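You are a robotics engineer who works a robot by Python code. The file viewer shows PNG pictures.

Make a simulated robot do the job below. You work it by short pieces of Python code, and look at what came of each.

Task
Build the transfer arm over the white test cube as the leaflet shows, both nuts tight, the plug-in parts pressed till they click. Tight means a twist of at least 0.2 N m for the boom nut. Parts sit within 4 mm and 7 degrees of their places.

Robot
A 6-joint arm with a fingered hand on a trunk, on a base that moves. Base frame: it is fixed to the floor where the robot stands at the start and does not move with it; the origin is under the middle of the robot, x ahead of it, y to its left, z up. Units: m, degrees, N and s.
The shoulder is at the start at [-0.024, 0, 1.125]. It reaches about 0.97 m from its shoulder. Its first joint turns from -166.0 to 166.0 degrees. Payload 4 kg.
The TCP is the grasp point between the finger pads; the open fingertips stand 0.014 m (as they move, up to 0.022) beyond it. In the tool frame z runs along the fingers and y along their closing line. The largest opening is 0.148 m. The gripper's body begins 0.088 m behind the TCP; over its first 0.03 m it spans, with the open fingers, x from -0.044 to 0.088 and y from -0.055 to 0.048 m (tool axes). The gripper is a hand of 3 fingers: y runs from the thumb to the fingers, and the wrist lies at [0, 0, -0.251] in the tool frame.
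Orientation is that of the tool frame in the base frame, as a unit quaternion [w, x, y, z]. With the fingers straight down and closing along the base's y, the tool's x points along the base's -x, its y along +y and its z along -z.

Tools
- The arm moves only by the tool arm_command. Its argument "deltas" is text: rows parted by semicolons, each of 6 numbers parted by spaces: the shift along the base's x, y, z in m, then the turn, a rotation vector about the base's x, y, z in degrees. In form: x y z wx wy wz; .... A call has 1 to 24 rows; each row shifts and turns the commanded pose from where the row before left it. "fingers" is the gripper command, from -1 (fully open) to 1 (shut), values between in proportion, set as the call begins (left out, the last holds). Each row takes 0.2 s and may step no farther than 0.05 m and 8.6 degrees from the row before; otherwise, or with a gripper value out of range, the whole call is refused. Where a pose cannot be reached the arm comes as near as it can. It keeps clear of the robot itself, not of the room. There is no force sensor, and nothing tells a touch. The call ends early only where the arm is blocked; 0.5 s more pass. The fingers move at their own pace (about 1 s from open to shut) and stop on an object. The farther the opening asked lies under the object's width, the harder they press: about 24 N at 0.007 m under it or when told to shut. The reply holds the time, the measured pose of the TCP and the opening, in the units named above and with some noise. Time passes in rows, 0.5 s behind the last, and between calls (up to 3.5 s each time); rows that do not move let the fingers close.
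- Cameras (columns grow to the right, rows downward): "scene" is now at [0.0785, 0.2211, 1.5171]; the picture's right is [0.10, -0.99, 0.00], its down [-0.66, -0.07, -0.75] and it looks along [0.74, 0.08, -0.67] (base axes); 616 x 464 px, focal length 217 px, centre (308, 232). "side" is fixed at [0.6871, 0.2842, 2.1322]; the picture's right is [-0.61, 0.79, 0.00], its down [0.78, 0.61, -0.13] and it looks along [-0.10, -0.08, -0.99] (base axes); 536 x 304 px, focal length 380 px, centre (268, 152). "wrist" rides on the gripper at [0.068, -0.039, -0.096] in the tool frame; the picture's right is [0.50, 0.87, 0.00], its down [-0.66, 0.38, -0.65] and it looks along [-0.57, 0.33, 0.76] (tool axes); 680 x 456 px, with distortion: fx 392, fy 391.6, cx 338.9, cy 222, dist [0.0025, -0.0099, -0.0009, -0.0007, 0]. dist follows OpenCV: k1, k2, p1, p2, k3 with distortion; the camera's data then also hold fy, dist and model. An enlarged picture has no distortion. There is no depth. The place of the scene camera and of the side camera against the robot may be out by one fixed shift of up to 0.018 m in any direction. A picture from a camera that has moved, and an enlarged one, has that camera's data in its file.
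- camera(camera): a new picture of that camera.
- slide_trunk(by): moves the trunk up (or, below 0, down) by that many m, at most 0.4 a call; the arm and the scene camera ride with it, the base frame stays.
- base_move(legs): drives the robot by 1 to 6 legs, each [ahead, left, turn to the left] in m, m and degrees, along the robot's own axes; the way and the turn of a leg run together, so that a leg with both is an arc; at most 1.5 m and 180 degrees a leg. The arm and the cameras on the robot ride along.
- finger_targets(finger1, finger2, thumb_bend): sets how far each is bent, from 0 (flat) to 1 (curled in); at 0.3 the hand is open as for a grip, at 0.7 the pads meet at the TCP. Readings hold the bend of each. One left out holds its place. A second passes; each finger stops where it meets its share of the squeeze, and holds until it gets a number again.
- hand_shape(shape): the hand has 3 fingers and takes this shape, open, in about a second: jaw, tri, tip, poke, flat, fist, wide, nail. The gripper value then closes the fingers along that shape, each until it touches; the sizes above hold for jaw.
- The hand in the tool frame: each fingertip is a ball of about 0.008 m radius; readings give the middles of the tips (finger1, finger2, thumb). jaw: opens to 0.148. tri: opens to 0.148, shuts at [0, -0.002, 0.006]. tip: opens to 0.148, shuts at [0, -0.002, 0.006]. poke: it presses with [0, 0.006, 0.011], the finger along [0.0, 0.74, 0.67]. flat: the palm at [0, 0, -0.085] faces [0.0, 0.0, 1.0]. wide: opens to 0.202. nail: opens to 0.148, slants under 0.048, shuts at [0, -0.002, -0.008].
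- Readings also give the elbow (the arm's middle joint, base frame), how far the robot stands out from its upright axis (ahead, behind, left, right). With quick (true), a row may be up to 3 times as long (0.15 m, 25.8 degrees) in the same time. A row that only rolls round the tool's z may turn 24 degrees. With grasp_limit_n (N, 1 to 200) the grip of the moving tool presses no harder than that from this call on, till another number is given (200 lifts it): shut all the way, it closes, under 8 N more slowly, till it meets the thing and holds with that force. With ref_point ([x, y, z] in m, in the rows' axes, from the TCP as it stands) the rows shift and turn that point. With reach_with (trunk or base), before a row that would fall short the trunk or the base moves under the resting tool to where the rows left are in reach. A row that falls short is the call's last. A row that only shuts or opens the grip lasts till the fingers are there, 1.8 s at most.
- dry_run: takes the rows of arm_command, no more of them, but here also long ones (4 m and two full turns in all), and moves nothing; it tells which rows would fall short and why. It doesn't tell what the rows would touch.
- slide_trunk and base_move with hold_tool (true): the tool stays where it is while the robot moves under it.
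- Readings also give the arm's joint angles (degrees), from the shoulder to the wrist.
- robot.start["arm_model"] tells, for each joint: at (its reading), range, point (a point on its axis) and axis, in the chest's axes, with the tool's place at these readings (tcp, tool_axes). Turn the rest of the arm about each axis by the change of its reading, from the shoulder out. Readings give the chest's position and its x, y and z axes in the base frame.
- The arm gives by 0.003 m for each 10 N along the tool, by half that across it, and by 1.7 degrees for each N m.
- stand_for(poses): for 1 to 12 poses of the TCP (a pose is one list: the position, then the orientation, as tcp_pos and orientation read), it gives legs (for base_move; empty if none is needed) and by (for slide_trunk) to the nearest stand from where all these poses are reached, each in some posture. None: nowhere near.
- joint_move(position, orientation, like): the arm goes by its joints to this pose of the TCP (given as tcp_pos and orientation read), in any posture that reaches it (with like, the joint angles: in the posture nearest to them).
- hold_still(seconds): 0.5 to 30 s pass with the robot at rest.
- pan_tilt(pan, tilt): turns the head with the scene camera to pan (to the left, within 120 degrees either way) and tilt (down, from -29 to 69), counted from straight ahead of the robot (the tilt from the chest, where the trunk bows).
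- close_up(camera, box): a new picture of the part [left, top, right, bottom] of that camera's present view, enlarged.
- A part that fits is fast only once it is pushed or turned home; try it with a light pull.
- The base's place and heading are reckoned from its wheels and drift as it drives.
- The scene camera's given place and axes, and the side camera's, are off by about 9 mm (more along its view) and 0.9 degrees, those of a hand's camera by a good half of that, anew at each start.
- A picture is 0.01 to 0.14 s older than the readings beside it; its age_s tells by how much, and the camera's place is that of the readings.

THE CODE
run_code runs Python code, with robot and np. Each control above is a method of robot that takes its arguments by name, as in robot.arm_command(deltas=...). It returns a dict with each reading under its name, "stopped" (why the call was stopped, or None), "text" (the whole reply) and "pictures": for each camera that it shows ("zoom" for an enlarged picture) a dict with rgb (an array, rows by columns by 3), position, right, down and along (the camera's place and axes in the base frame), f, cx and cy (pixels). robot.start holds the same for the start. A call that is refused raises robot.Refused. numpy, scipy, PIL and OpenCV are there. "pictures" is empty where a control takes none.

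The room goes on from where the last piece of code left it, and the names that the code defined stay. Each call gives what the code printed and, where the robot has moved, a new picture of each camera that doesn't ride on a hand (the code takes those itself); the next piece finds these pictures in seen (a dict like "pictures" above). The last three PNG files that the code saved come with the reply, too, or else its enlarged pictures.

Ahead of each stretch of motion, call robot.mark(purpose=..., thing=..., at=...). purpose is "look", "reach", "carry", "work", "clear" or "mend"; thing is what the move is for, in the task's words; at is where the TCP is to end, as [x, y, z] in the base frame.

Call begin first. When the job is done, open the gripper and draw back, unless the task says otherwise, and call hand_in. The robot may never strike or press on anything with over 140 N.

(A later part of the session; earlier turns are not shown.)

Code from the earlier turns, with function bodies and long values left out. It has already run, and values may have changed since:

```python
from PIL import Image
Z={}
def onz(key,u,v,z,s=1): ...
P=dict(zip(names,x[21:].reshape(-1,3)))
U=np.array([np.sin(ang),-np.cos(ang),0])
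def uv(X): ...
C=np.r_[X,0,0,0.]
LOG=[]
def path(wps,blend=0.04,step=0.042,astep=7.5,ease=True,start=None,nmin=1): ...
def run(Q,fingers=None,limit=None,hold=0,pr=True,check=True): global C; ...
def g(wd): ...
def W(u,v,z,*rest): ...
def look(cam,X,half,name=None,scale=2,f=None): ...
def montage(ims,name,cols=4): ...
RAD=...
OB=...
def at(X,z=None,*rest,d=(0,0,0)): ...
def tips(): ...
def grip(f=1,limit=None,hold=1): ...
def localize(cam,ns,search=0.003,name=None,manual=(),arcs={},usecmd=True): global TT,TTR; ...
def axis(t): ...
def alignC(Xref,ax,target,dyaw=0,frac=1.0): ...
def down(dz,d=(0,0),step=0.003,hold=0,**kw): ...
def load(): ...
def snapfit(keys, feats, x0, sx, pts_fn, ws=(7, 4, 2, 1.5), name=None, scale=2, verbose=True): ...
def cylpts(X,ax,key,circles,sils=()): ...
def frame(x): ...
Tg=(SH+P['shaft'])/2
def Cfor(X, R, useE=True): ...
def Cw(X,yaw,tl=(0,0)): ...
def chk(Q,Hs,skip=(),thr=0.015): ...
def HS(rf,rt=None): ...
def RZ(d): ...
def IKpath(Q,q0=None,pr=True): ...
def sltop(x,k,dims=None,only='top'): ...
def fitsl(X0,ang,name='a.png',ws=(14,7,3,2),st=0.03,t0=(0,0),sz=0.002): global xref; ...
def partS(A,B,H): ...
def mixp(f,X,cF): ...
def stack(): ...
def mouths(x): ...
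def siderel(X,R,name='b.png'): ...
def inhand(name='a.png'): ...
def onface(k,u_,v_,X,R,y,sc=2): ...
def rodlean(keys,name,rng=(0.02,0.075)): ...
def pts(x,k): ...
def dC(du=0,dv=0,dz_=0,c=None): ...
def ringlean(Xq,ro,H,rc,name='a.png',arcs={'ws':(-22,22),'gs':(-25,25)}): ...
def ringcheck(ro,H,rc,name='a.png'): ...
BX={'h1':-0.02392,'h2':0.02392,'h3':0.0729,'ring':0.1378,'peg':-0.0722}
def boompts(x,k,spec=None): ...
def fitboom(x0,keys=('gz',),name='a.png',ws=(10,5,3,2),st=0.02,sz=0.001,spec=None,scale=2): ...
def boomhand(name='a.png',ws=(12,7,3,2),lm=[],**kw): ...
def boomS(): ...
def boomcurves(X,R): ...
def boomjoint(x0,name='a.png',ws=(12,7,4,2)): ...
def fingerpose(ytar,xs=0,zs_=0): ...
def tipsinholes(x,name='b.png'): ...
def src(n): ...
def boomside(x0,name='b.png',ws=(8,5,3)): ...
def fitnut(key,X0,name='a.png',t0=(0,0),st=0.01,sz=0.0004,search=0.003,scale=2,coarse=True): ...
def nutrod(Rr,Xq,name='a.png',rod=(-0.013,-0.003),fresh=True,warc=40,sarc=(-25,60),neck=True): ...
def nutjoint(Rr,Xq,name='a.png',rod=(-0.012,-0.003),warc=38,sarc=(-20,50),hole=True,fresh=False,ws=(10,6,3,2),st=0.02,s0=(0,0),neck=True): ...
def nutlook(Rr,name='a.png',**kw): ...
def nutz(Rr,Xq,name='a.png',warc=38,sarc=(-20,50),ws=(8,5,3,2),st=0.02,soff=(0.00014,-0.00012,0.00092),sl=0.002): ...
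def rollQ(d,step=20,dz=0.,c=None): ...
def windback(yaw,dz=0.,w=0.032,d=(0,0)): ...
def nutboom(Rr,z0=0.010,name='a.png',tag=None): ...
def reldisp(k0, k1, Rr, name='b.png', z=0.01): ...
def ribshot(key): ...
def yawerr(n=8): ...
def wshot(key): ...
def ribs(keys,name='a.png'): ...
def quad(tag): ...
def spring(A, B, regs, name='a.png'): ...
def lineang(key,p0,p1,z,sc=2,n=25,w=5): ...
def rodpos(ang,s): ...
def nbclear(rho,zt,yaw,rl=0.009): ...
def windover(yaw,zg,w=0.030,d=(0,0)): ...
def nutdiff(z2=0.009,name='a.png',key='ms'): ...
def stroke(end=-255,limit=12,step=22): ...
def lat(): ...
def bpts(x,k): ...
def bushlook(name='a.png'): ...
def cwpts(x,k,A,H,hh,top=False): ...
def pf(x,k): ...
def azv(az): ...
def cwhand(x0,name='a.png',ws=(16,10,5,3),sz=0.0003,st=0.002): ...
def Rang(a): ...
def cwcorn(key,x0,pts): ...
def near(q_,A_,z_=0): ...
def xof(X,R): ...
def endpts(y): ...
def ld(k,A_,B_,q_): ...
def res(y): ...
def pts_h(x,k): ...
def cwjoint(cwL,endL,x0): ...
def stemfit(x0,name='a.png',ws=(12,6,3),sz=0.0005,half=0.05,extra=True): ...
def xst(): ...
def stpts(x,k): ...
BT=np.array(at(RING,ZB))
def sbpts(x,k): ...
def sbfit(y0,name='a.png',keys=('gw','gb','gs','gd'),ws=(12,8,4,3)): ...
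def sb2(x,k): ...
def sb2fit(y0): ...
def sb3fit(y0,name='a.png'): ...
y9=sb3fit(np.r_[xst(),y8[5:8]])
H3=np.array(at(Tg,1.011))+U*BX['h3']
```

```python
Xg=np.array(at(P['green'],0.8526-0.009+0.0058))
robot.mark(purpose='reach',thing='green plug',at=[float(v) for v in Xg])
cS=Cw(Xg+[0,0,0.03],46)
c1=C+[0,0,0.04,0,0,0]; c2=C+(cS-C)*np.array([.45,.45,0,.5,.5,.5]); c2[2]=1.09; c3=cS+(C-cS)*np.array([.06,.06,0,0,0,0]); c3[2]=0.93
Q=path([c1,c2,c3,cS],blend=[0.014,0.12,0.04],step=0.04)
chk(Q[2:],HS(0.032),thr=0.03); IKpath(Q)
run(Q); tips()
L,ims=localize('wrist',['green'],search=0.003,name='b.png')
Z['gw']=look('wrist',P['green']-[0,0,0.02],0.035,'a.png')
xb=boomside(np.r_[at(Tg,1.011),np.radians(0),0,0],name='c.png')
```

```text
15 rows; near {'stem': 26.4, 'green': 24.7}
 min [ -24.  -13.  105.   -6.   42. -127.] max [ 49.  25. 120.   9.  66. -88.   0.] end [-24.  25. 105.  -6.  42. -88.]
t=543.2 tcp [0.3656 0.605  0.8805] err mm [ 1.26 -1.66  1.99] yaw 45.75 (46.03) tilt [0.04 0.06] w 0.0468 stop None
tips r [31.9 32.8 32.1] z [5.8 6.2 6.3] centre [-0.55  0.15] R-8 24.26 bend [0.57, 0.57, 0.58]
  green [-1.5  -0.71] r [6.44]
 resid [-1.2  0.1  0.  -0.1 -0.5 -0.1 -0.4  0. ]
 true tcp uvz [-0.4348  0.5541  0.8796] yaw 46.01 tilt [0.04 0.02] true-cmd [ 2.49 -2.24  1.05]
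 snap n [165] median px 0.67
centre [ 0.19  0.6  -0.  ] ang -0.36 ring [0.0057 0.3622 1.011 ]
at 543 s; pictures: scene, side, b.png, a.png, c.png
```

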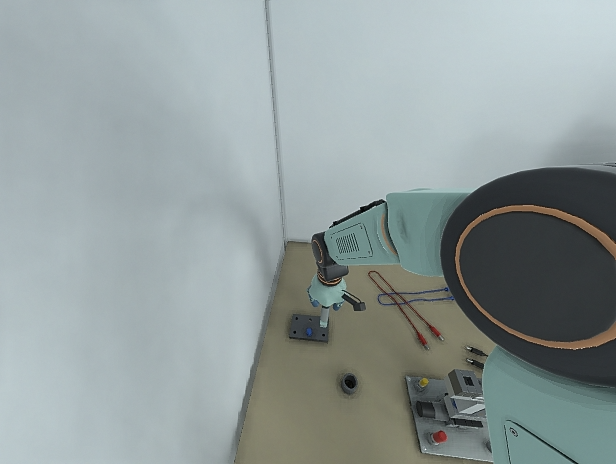

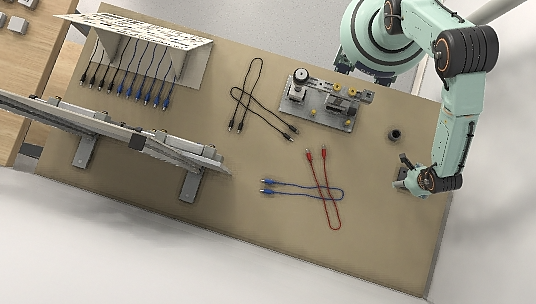

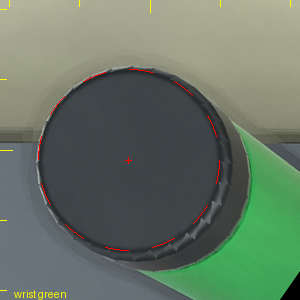

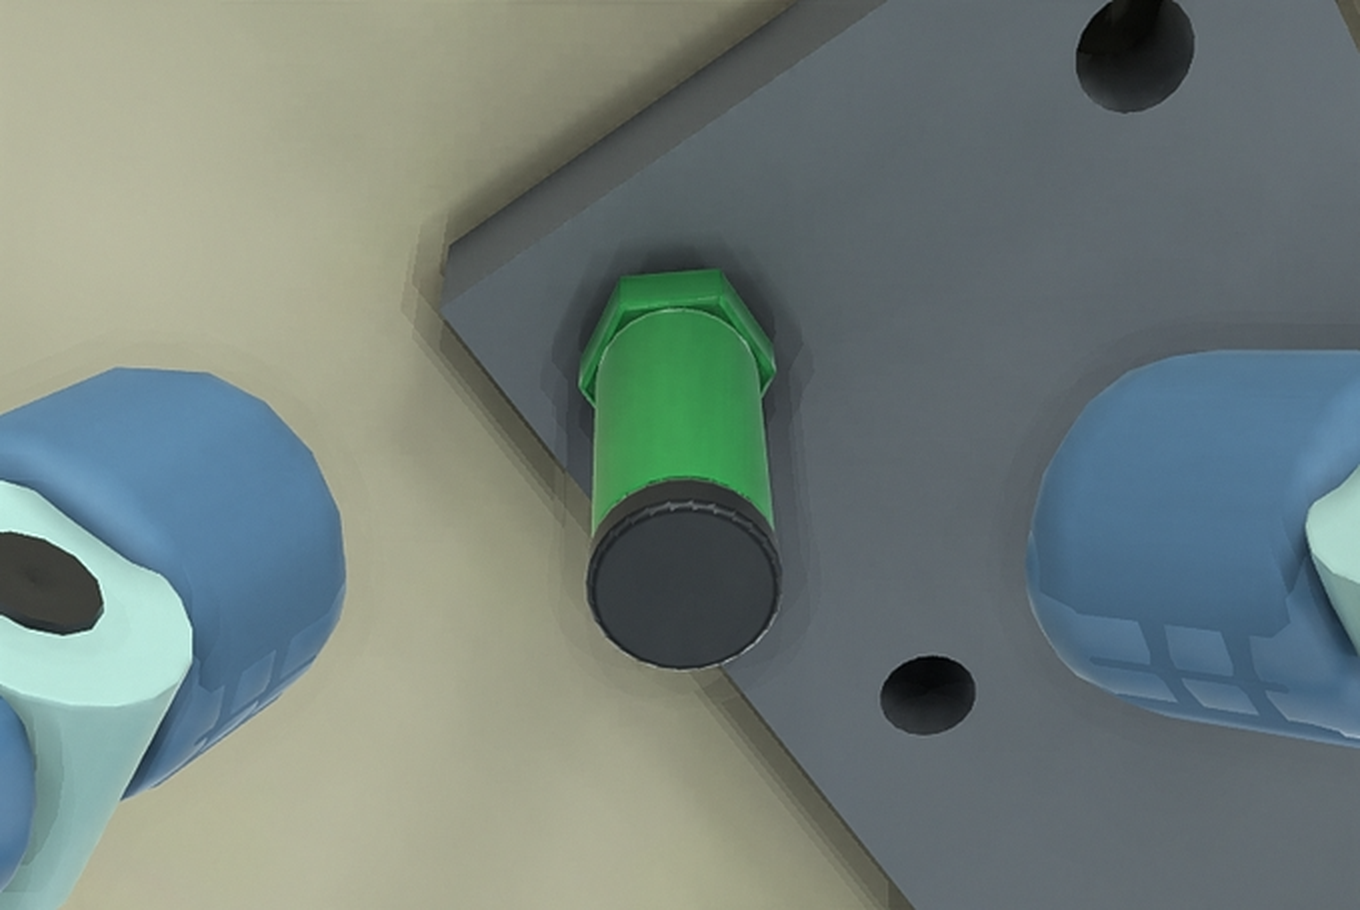

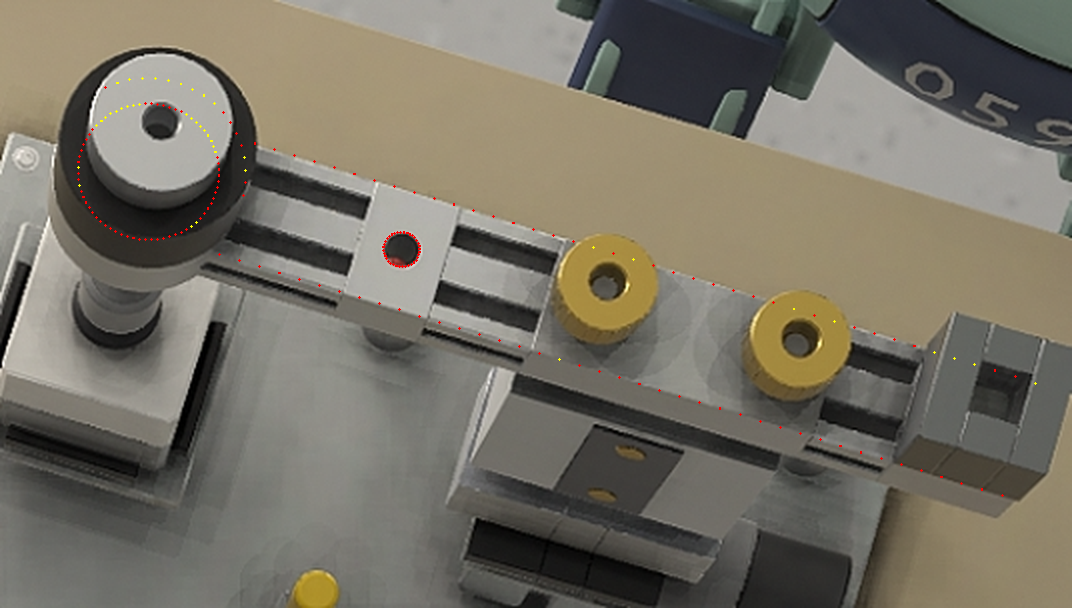

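```python
def gpts(x,k,rc=0.0069,rb=0.0067,hb=0.0335): return cylpts(x[:3],axis(x[3:5]),k,[(-0.0004,rc,90,270),(-0.0035,rc,-60,60),(-hb,rb,-60,60)],[(-0.012,-0.028,rb)])
xg,sd=snapfit(['gw'],None,np.r_[P['green'],0,0,0.0069,0.0067,0.0335],[.002,.002,.0002,.002,.002,.001,.001,.003],lambda x,k:gpts(x,k,*x[5:]),ws=(10,6,3),name='a.png')
print(uv(xg[:3]),np.degrees(xg[3:5]),xg[5:]*1e3); GP=xg[5:].copy()
Xg=np.array(at(xg[:3],0.8526-0.009+0.0058))
cG=Cfor(Xg,TTR)
run(path([C+(cG-C)*[1,1,.4,1,1,1],cG],blend=0.004,step=0.014),fingers=g(0.028)); tips()
localize('wrist',[])
def gfit(x0,name='a.png',ws=(12,6,3),sz=0.0005,st=0.003):
    Z['gw']=look('wrist',x0[:3]-axis(x0[3:5])*0.022,0.025)
    x,sd=snapfit(['gw'],None,x0,[.003,.003,sz,st,st],lambda x,k:gpts(x,k,*GP),ws=ws,name=name)
    print('top',uv(x[:3]),'lean',np.round(np.degrees(x[3:5]),2),'sd',np.round(sd[:3]*1e3,2),np.round(np.degrees(sd[3:]),2),'in tool',np.round(TTR.T@(x[:3]-TT)*1e3,2)); return x
xg1=gfit(xg[:5],'b.png'); print(uv(xg1[:3]-TT)*1e3)
```

```text
snap n [56] median px 0.23
[-0.4343  0.5527  0.8526] [-0.0003 -0.0047] [ 6.7238  6.615  31.1657]
t=544.4 tcp [0.3649 0.6045 0.8484] err mm [ 1.73 -1.31  0.02] yaw 45.70 (46.03) tilt [-0.02  0.01] w 0.0269 stop None
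tips r [21.6 21.6 21.8] z [5.4 5.7 6.1] centre [-0.01 -0.15] R-8 13.65 bend [0.63, 0.63, 0.63]
 resid [0. 0. 0. 0. 0. 0.]
 true tcp uvz [-0.4344  0.5517  0.8486] yaw 45.98 tilt [-0.02  0.01] true-cmd [ 1.54 -2.54  0.25]
 snap n [48] median px 0.24
top [-0.4351  0.552   0.8527] lean [-0.06  0.01] sd [0.06 0.23 0.31] [0.17 0.15] in tool [-0.57  0.49 -4.07]
[-0.6876  0.3052  4.0669]
at 544 s; pictures: scene, side, a.png, b.png
```

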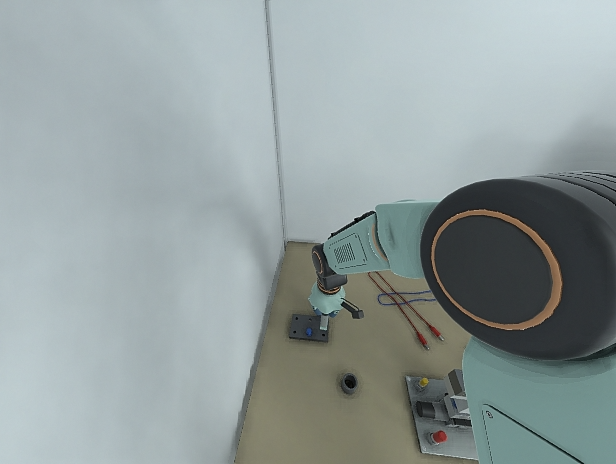

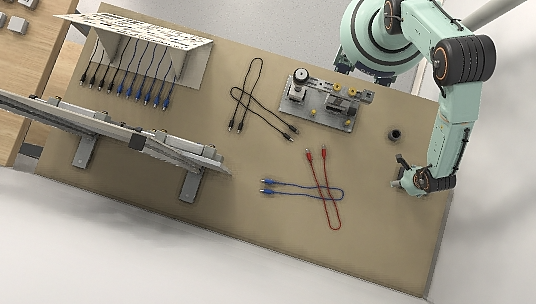

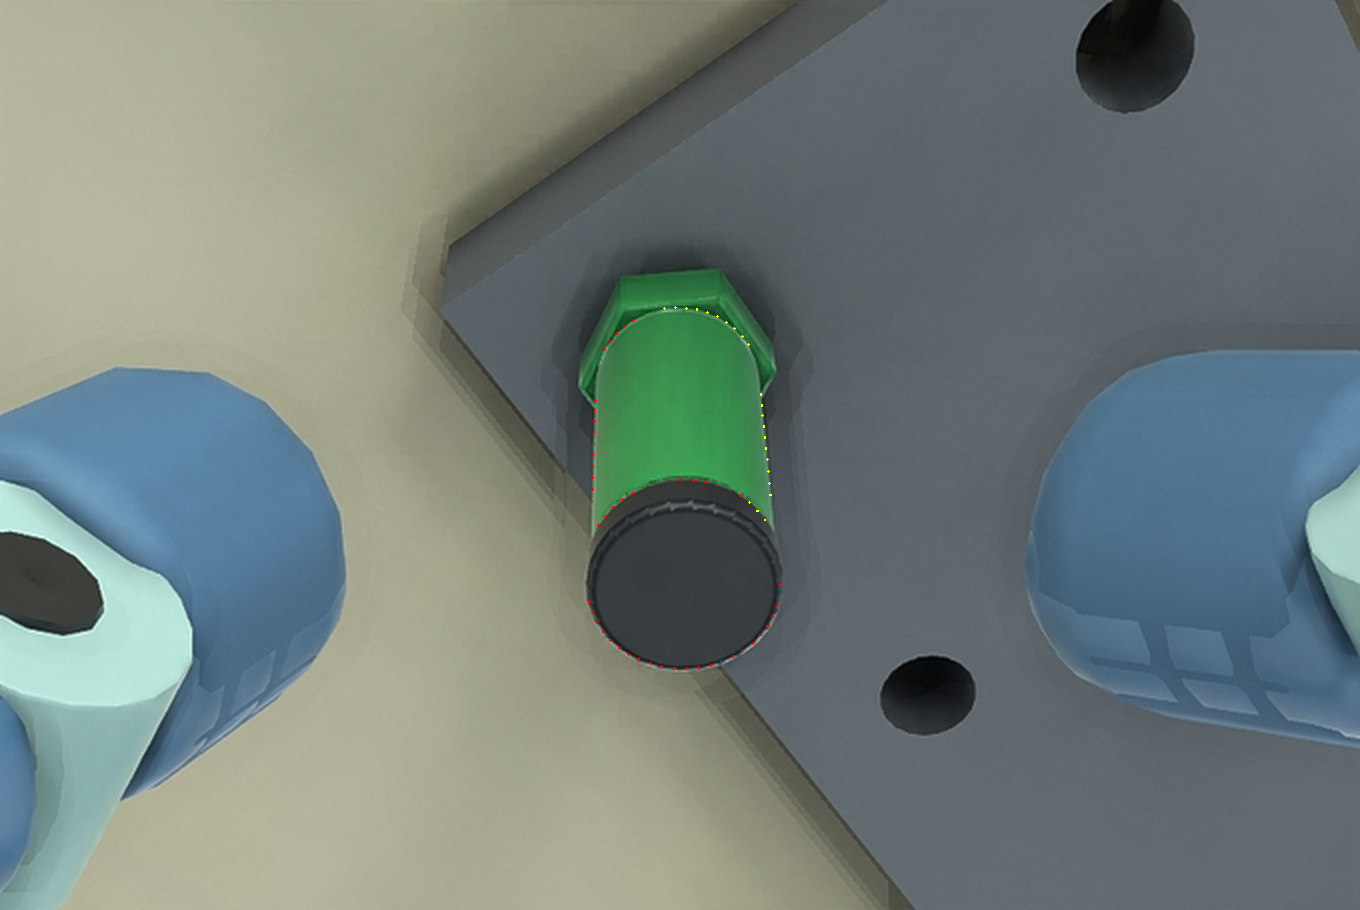

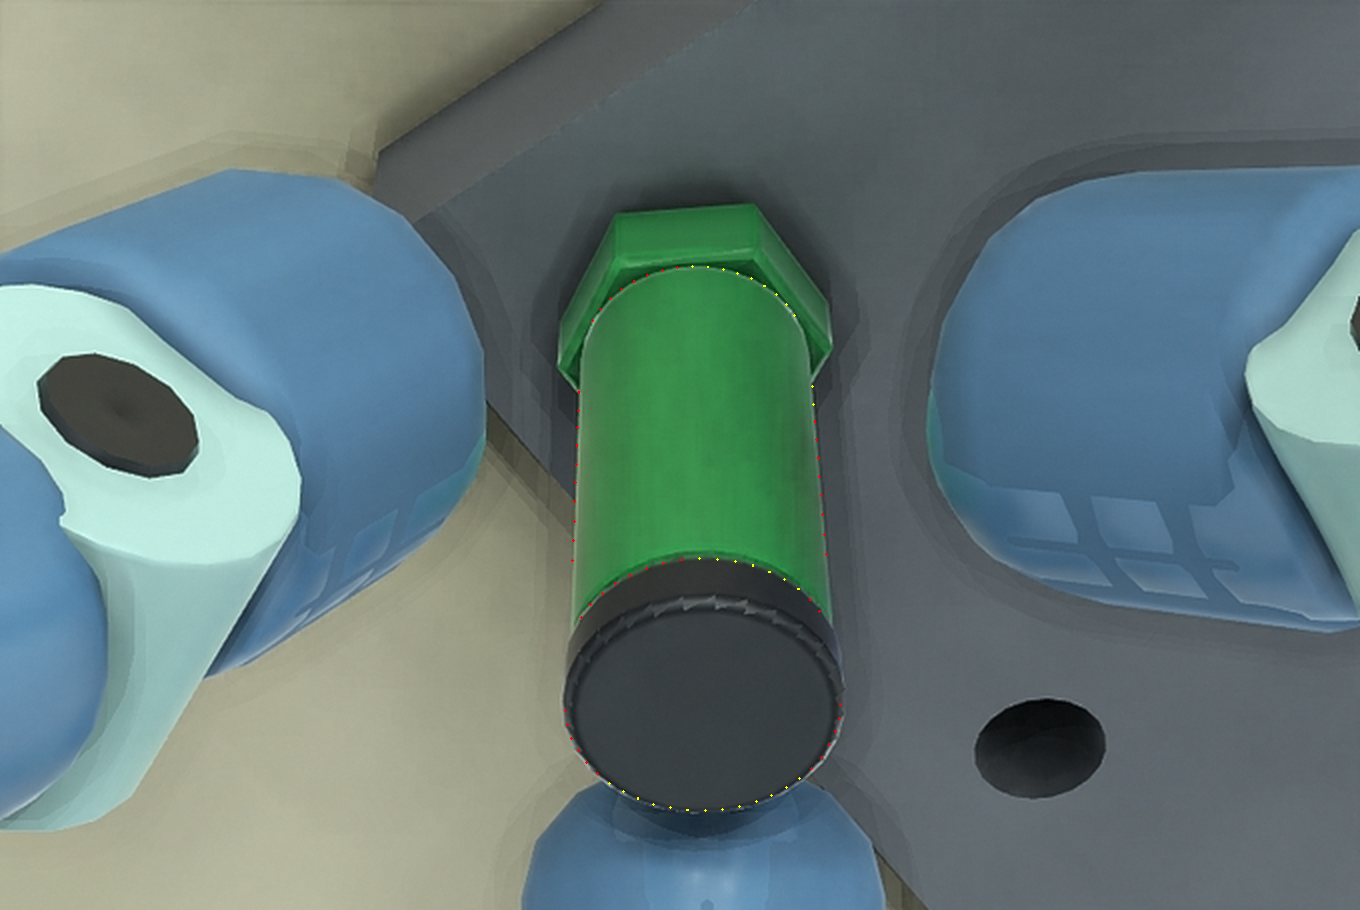

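```python
grip(1,200,3)
localize('wrist',[])
xg2=gfit(xg1,'b.png',sz=0.001,st=0.05)
XBt=TTR.T@(xg2[:3]-TT); AXt=TTR.T@axis(xg2[3:5])
robot.mark(purpose='carry',thing='green plug',at=[float(v) for v in H3+[0,0,0.034]])
run(np.array([C+[0,0,d_,0,0,0] for d_ in (0,0.005,0.012,0.02,0.028)])); tips()
localize('wrist',[])
xg3=gfit(xst(),'a.png',ws=(20,12,6,3),sz=0.001,st=0.05)
Z['gs']=look('scene',xg3[:3]-[0,0,0.04],0.03,'c.png')
```

```text
t=545.9 tcp [0.3649 0.6045 0.8484] err mm [ 1.75 -1.29  0.04] yaw 45.70 (46.03) tilt [-0.01  0.  ] w 0.0093 stop None
tips r [12.4 10.3 11.1] z [5.2 4.7 4.5] centre [1.24 0.12] R-8 3.3 bend [0.68, 0.69, 0.67]
 resid [0. 0. 0. 0. 0. 0.]
 true tcp uvz [-0.4344  0.5517  0.8486] yaw 45.99 tilt [-0.01  0.  ] true-cmd [ 1.55 -2.51  0.25]
 snap n [15] median px 0.23
top [-0.4341  0.5529  0.8526] lean [1.72 2.67] sd [0.23 0.71 0.98] [0.52 0.56] in tool [-0.95 -0.76 -4.03]
t=547.1 tcp [0.365  0.6022 0.8775] err mm [ 1.86 -3.61  1.19] yaw 45.72 (46.03) tilt [ 0.1  -0.02] w 0.009 stop None
tips r [12.4 10.3 10.8] z [5.2 4.7 5.4] centre [1.23 0.35] R-8 3.18 bend [0.68, 0.69, 0.68]
 resid [0. 0. 0. 0. 0. 0.]
 true tcp uvz [-0.4336  0.552   0.8773] yaw 46.01 tilt [ 0.1  -0.02] true-cmd [ 2.1  -3.2   0.98]
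 snap n [29] median px 0.42
top [-0.4357  0.552   0.8814] lean [-2.96  0.84] sd [0.18 0.72 1.01] [0.38 0.33] in tool [-0.91  1.87 -4.12]
at 547 s; pictures: scene, side, b.png, a.png, c.png
```

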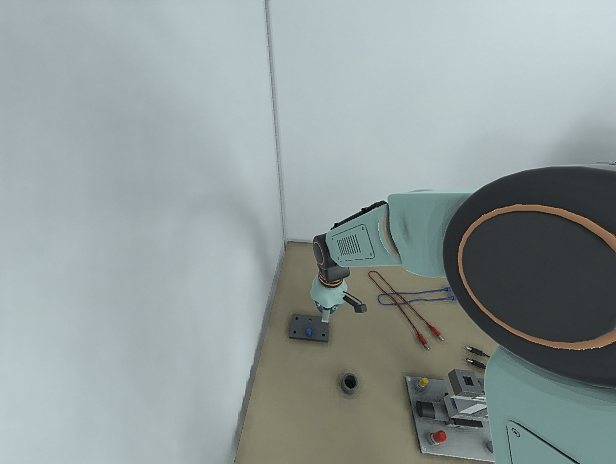

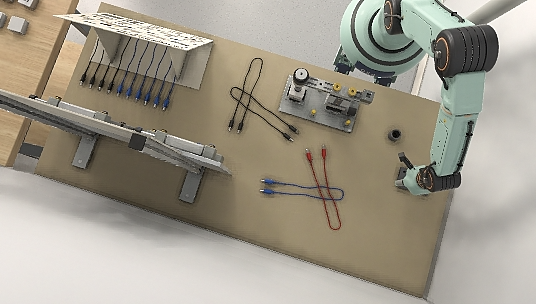

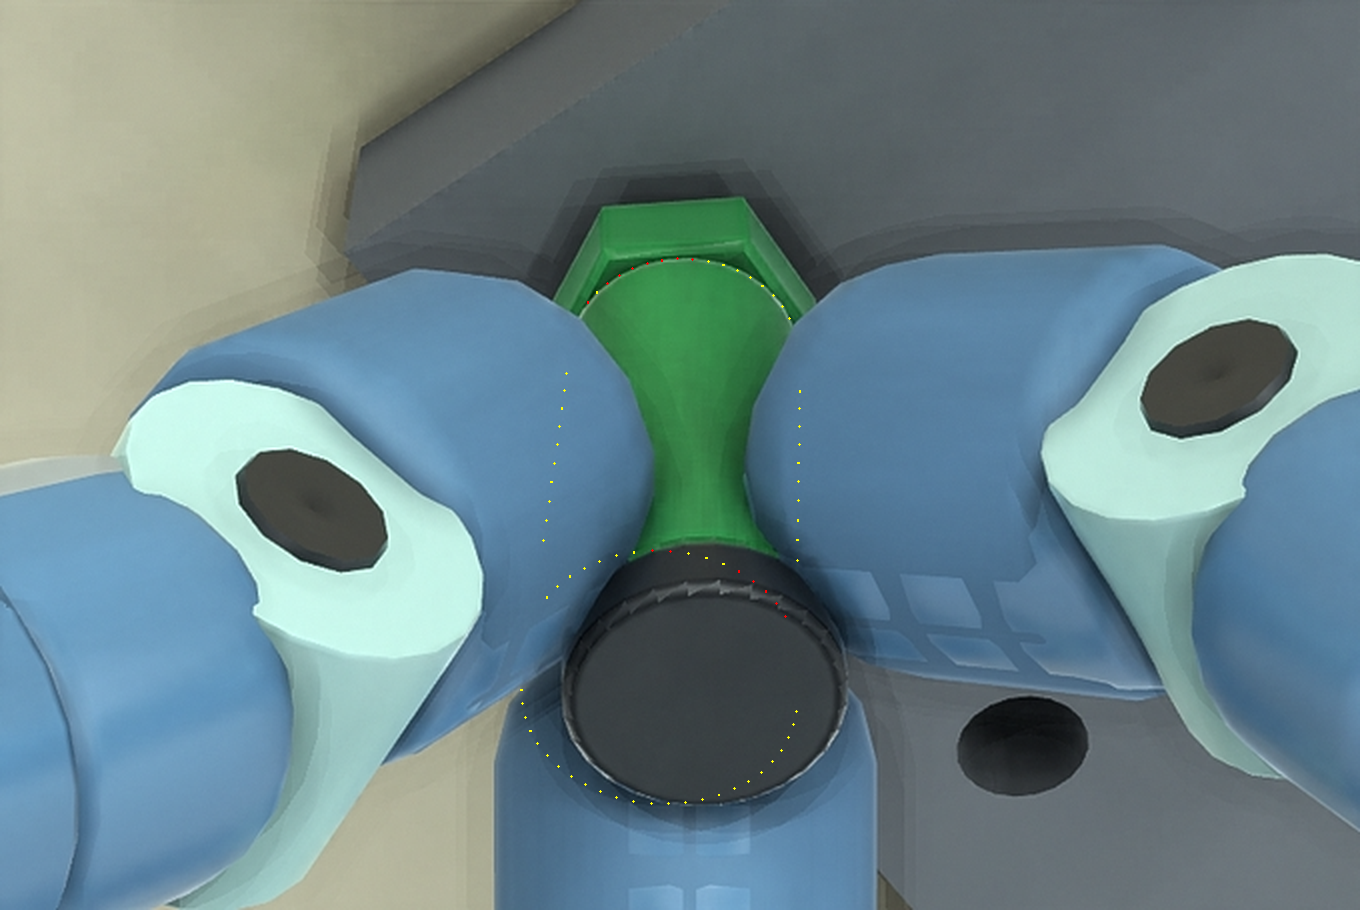

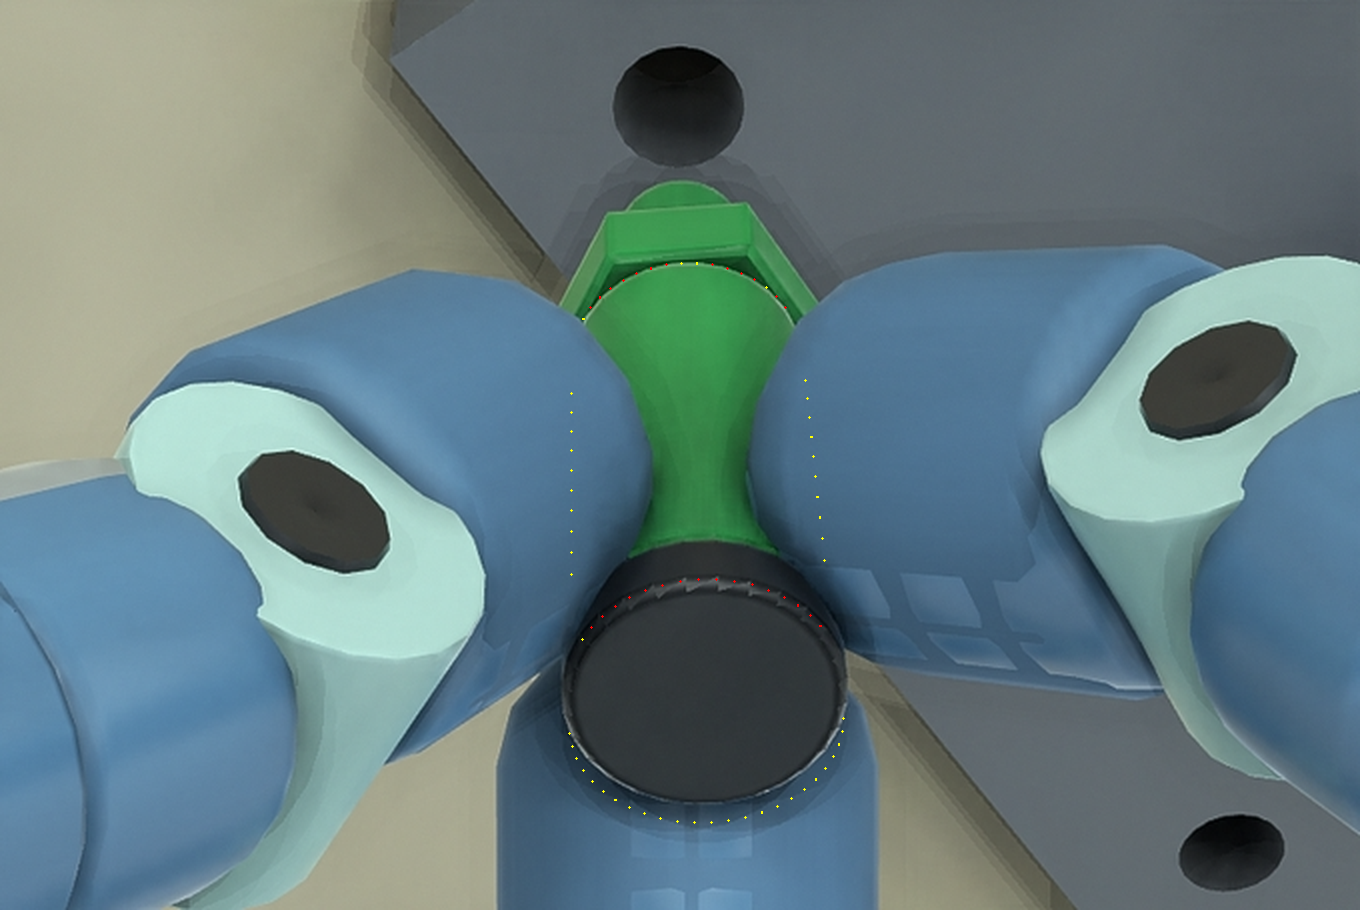

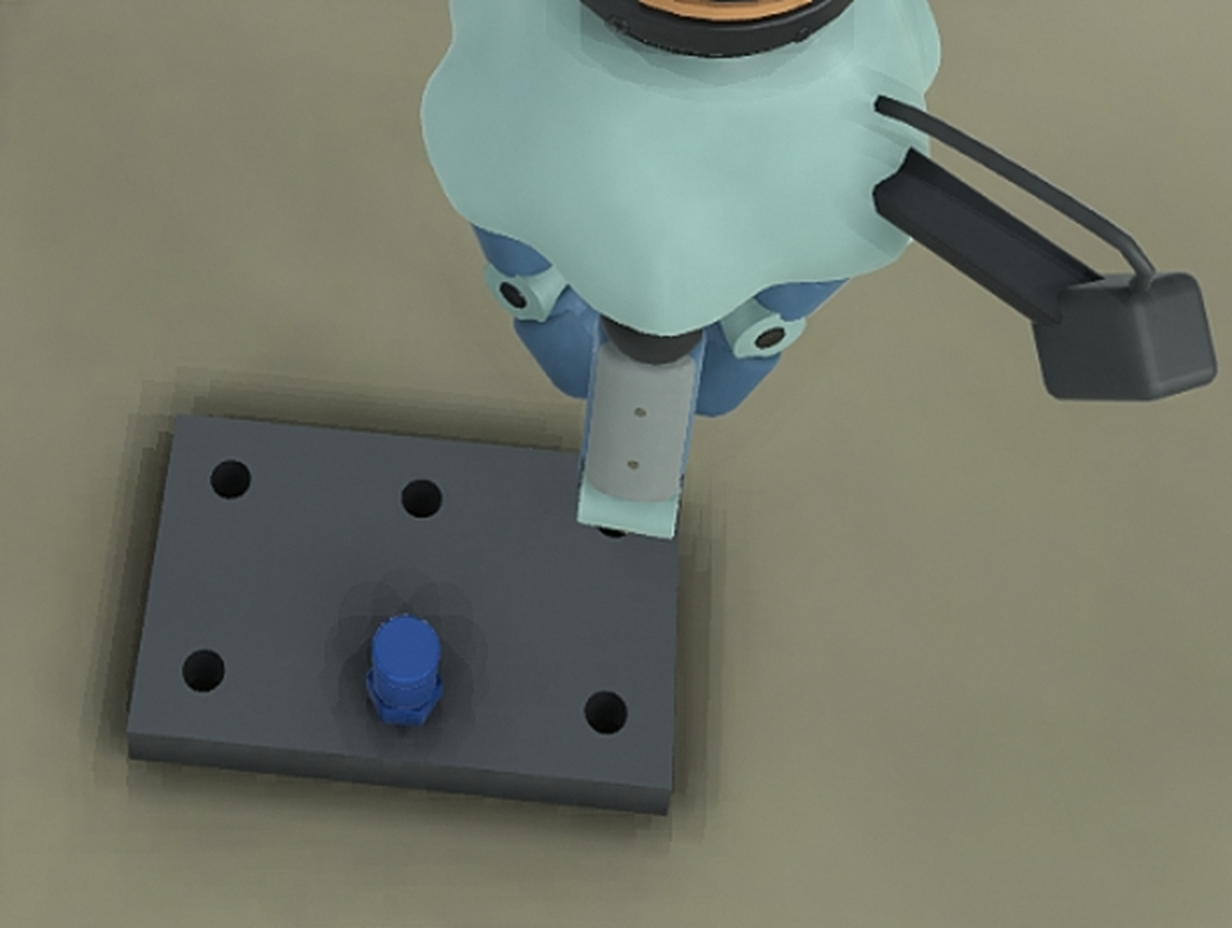

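```python
GL=0.0381
def gp2(x,k): return cylpts(x[:3],axis(x[3:5]),k,[(-0.0004,GP[0],100,260),(-0.0035,GP[0],-28,28),(-GP[2],GP[1],-55,55)])
def gfit(x0,name='a.png',ws=(12,6,3),sz=0.0005,st=0.03):
    Z['gw']=look('wrist',x0[:3]-axis(x0[3:5])*0.024,0.025); Z['gw']['_m']=np.zeros(Z['gw']['rgb'].shape[:2],np.uint8)
    x,sd=snapfit(['gw'],None,x0,[.003,.003,sz,st,st],gp2,ws=ws,name=name)
    print('top',uv(x[:3]),'lean',np.round(np.degrees(x[3:5]),2),'sd',np.round(sd[:3]*1e3,2),np.round(np.degrees(sd[3:]),2),'in tool',np.round(TTR.T@(x[:3]-TT)*1e3,2)); return x
xg3=gfit(np.r_[TT+TTR@np.array([0.0002,0.001,-0.0043]),0,0],sz=0.001)
XBt=TTR.T@(xg3[:3]-TT); AXt=TTR.T@axis(xg3[3:5])
H3=xb[:3]+frame(xb)[:,0]*BX['h3']; print(uv(H3))
cF=alignC(xg3[:3],axis(xg3[3:5]),H3+[0,0,GL+0.0098+0.012],dyaw=-1)
c1=C+(cF-C)*np.array([.08,.08,.55,.1,.3,.3]); c2=C+(cF-C)*np.array([.55,.5,1.2,.6,1,1]); c3=C+(cF-C)*np.array([.97,.95,1.17,1,1,1])
Q=path([c1,c2,c3,cF],blend=[0.06,0.1,0.03],step=0.04)
Hs=np.vstack([HS(0.013),[np.r_[XBt-AXt*s__,0.007] for s__ in np.linspace(0.02,0.041,4)]])
chk(Q,Hs,skip=('green',),thr=0.035); IKpath(Q); print(np.round(cF,3))
```

```text
snap n [45] median px 0.21
top [-0.4329  0.5505  0.8828] lean [ 1.35 -1.46] sd [0.09 0.32 0.39] [0.24 0.24] in tool [ 1.66  0.06 -5.51]
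[-0.0592  0.3626  1.011 ]
15 rows; near {'stem': 22.2, 'boom': 11.8, 'nutR': 19.7, 'bushB': 29.1, 'table': 32.2}
 min [ -24.  -16.  105.   -6.   41. -154.] max [ 37.  25. 124.   4.  68. -88.   0.] end [  37.  -13.  124.    4.   62. -154.]
[ 0.318  0.19   1.064 45.03  -1.706  0.923]
at 547 s; pictures: a.png
```

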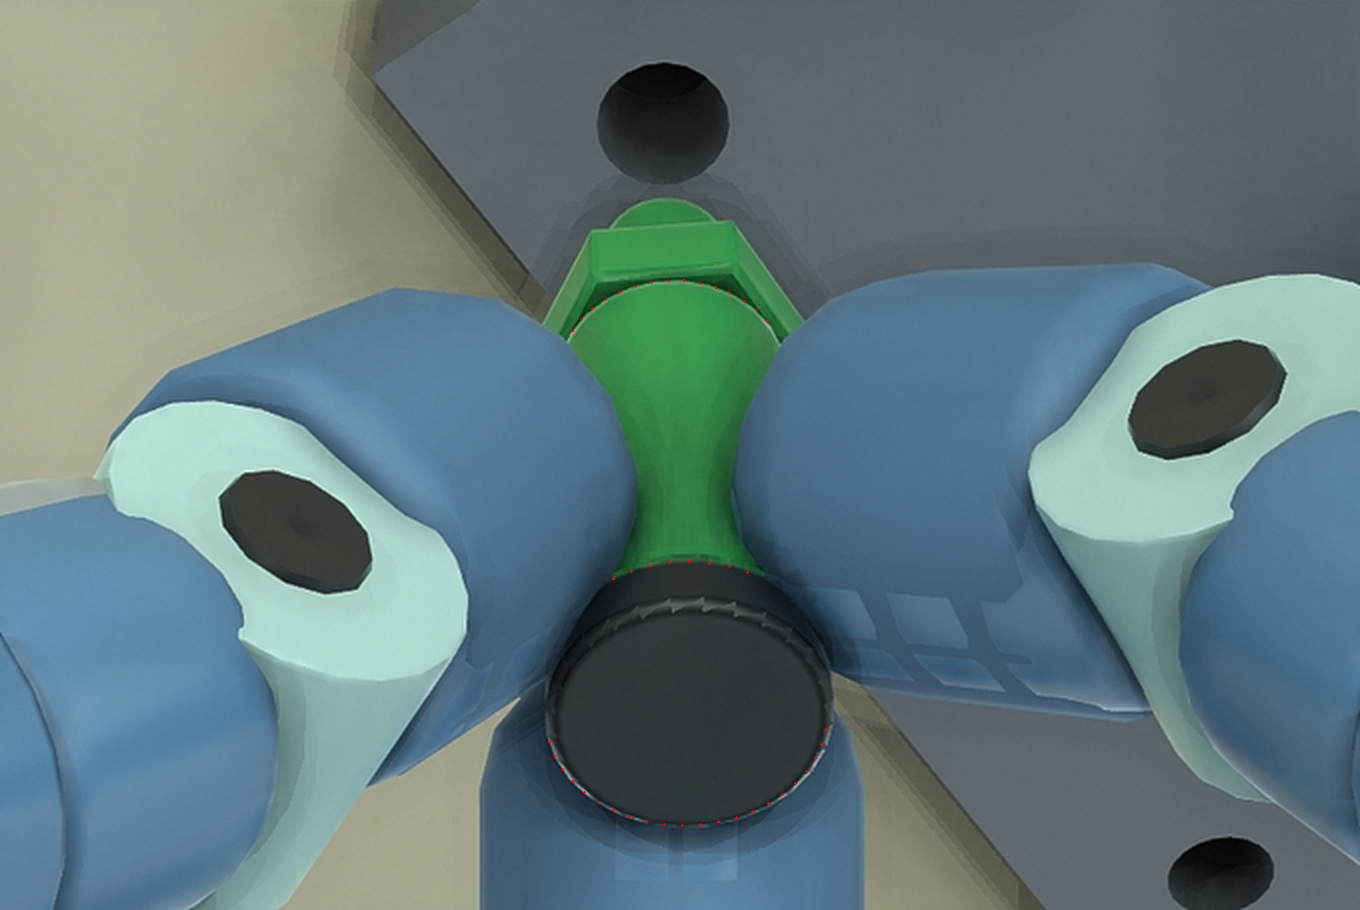

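```python
cF=alignC(xg3[:3]-axis(xg3[3:5])*0.02,axis(xg3[3:5]),H3+[0,0,GL+0.0098+0.012-0.02],dyaw=-1,frac=0.7)
c1=C+(cF-C)*np.array([.08,.08,.55,.1,.3,.3]); c2=C+(cF-C)*np.array([.55,.5,1.2,.6,1,1]); c3=C+(cF-C)*np.array([.97,.95,1.17,1,1,1])
Q=path([c1,c2,c3,cF],blend=[0.06,0.1,0.03],step=0.04)
run(Q); tips()
localize('wrist',[])
xg4=gfit(xst(),'a.png',sz=0.001)
Z['gb']=look('wrist',H3+[0,0,0.008],0.02,'b.png')
Z['gs']=look('scene',H3+[0,0,0.02],0.03,'c.png')
```

```text
t=550.6 tcp [0.3216 0.1867 1.0643] err mm [ 3.52 -2.95 -0.06] yaw 45.17 (45.03) tilt [-0.93  1.09] w 0.0087 stop None
tips r [12.4 10.3 10.8] z [5.2 4.7 5.4] centre [1.23 0.35] R-8 3.18 bend [0.68, 0.69, 0.68]
 resid [-0.  0.  0.  0.  0.  0.]
 true tcp uvz [-0.0596  0.3643  1.0647] yaw 45.46 tilt [-0.94  1.08] true-cmd [ 2.42 -3.01  0.36]
 snap n [45] median px 0.25
top [-0.059   0.3631  1.0704] lean [0.43 0.42] sd [0.09 0.29 0.37] [0.25 0.24] in tool [ 1.48 -0.07 -5.64]
at 551 s; pictures: scene, side, a.png, b.png, c.png
```

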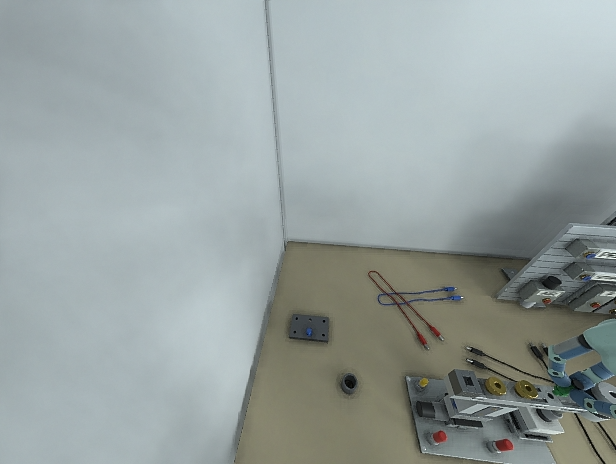

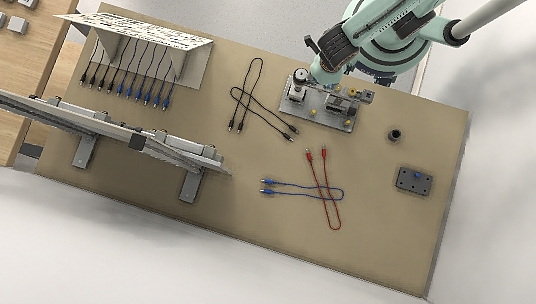

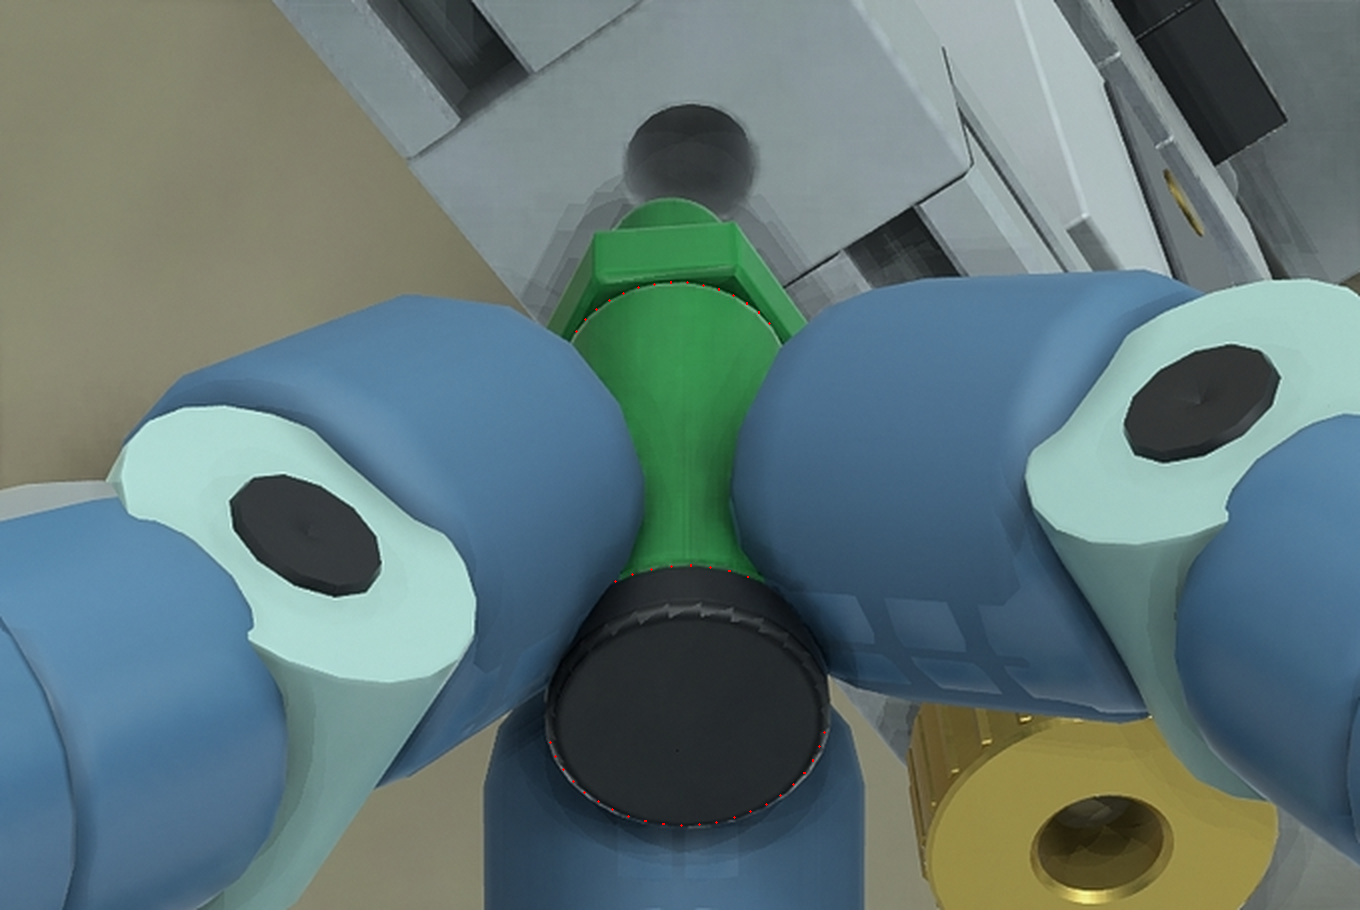

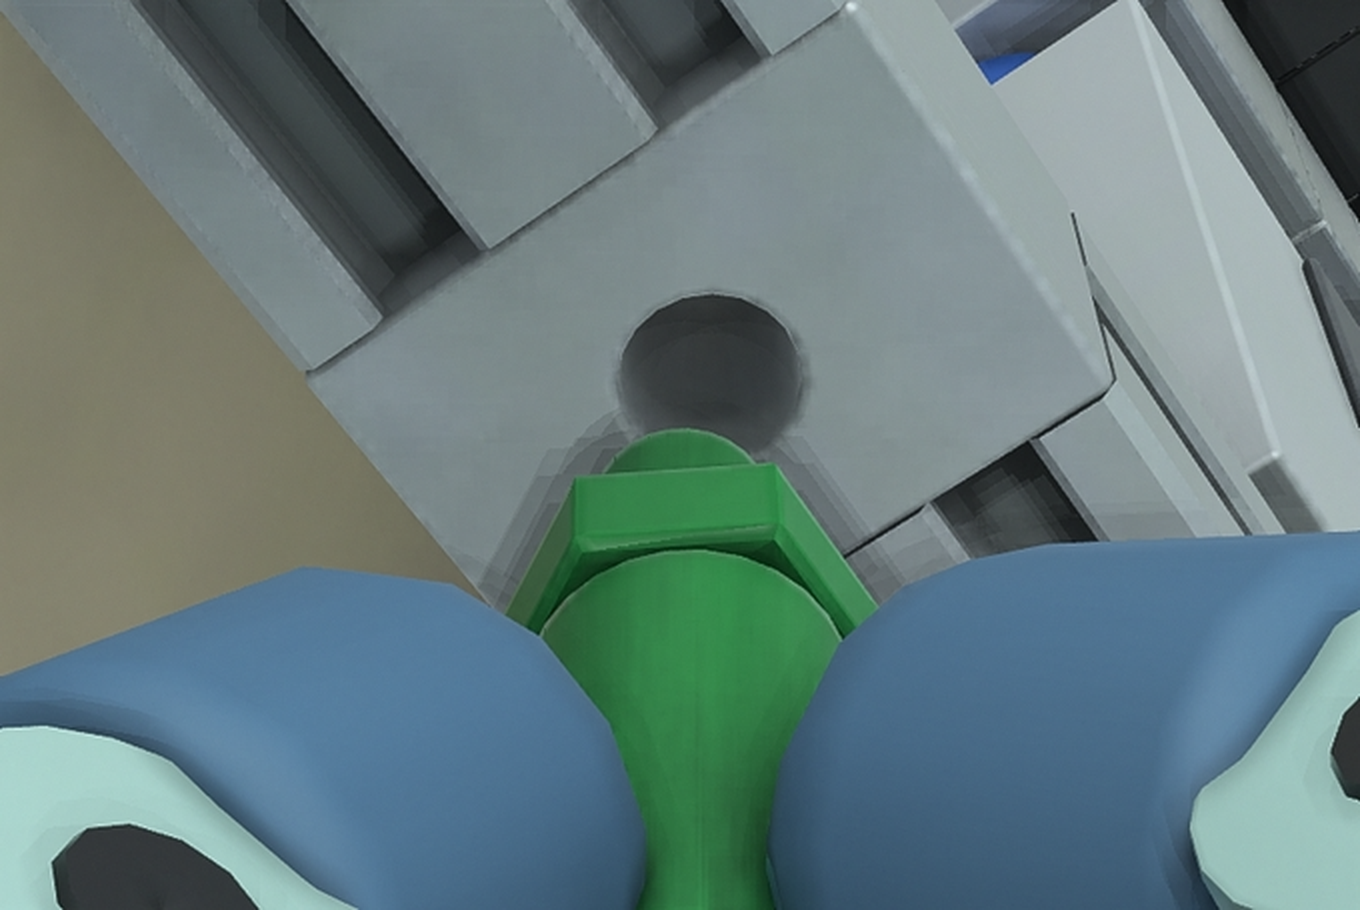

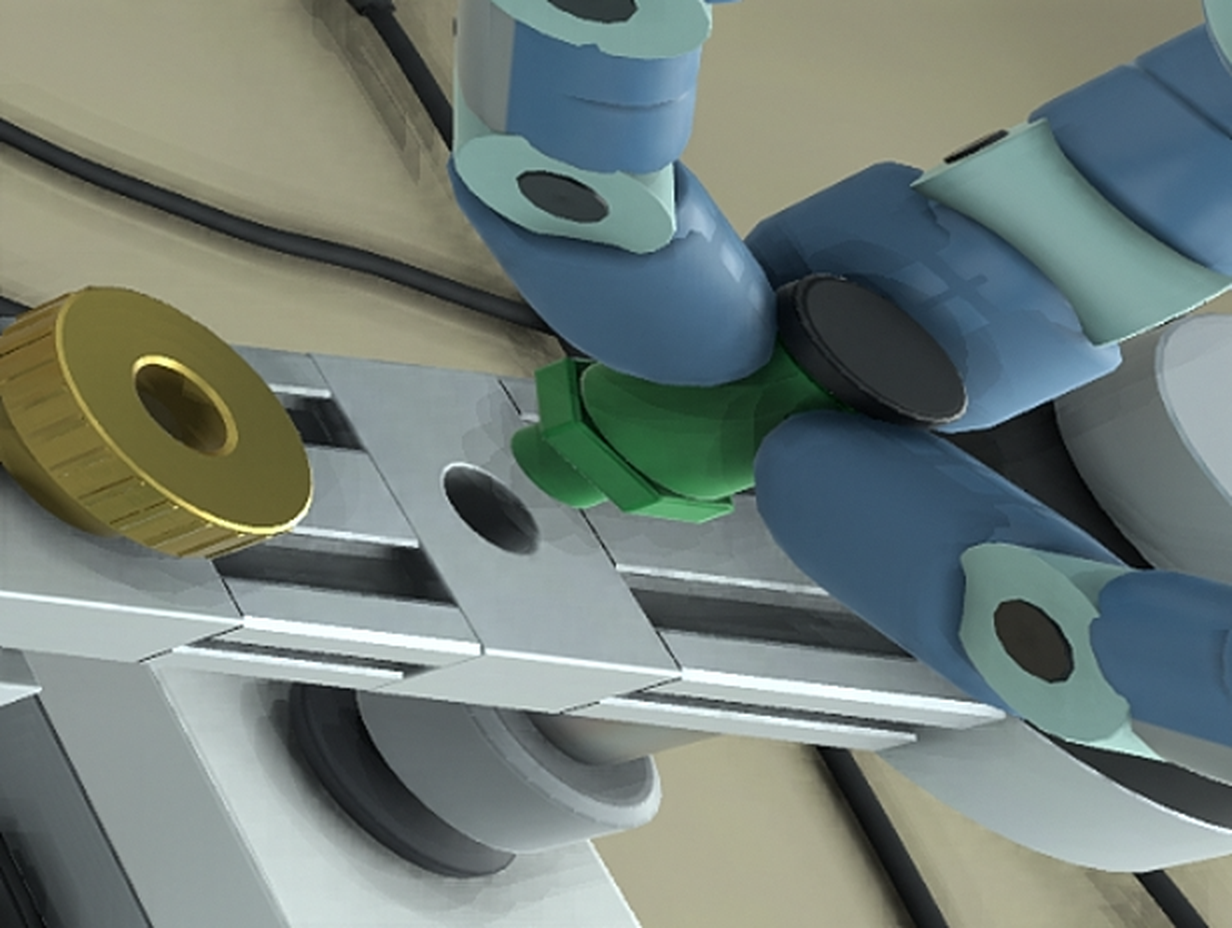

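```python
def gjp(x,k):
    off=x[8:11] if k=='gs' else 0
    X=x[:3]+off; Hc=x[5:8]+off; ax=axis(x[3:5]); up=np.array([0,0,1.])
    if k=='gw': return cylpts(X,ax,k,[(-0.0004,GP[0],100,260),(-0.0035,GP[0],-28,28),(-GP[2],GP[1],-55,55)])
    if k=='gb': return cylpts(X,ax,k,[(-GP[2],GP[1],-55,55),(-x[11],x[12],-45,45)])+cylpts(Hc,up,k,[(-0.0003,0.0042,-HA,HA)])
    if k=='gs': return cylpts(X,ax,k,[(-0.0004,GP[0],100,260),(-0.0035,GP[0],-40,40),(-GP[2],GP[1],-70,70),(-x[11],x[12],-80,80)])+cylpts(Hc,up,k,[(-0.0003,0.0042,-110,110)])
HA=100
def gjoint(y0,name='a.png',ws=(16,8,4,3),fresh=True,sp=0.001):
    if fresh:
        Z['gw']=look('wrist',y0[:3]-[0,0,0.024],0.025); Z['gb']=look('wrist',y0[5:8]+[0,0,0.008],0.02); Z['gs']=look('scene',y0[5:8]+[0,0,0.02],0.03)
    for k in ('gw','gb','gs'): Z[k]['_m']=np.zeros(Z[k]['rgb'].shape[:2],np.uint8)
    y,sd=snapfit(['gw','gb','gs'],None,y0,np.r_[.002,.002,.0015,.03,.03,.003,.003,.001,[.0015]*3,sp,sp*0.3],gjp,ws=ws,name=name,scale=1.0)
    tip=y[:3]-axis(y[3:5])*(GL+0.0098)
    print('top',uv(y[:3]),'lean',np.degrees(y[3:5]),'hole',uv(y[5:8]),'tip-hole',uv(tip-y[5:8])*1e3,np.round(y[8:]*1e3,2))
    im=Image.open(name); w_=im.width//3; montage([im.crop((i*w_,0,(i+1)*w_,im.height)) for i in range(3)],name,2); return y,tip
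h0=onz('gb',710/2,372/2,1.011); print(uv(h0))
yg,tip=gjoint(np.r_[xg4,h0,0,0,0,0.0465,0.004],fresh=False)
```

```text
[-0.0601  0.3613  1.011 ]
 snap n [45, 55, 106] median px 0.28
top [-0.0592  0.3633  1.0701] lean [0.2435 0.5946] hole [-0.0599  0.3612  1.0127] tip-hole [0.4242 1.5573 9.4814] [ 0.47  0.96  0.57 46.65  3.83]
at 551 s; pictures: a.png
```

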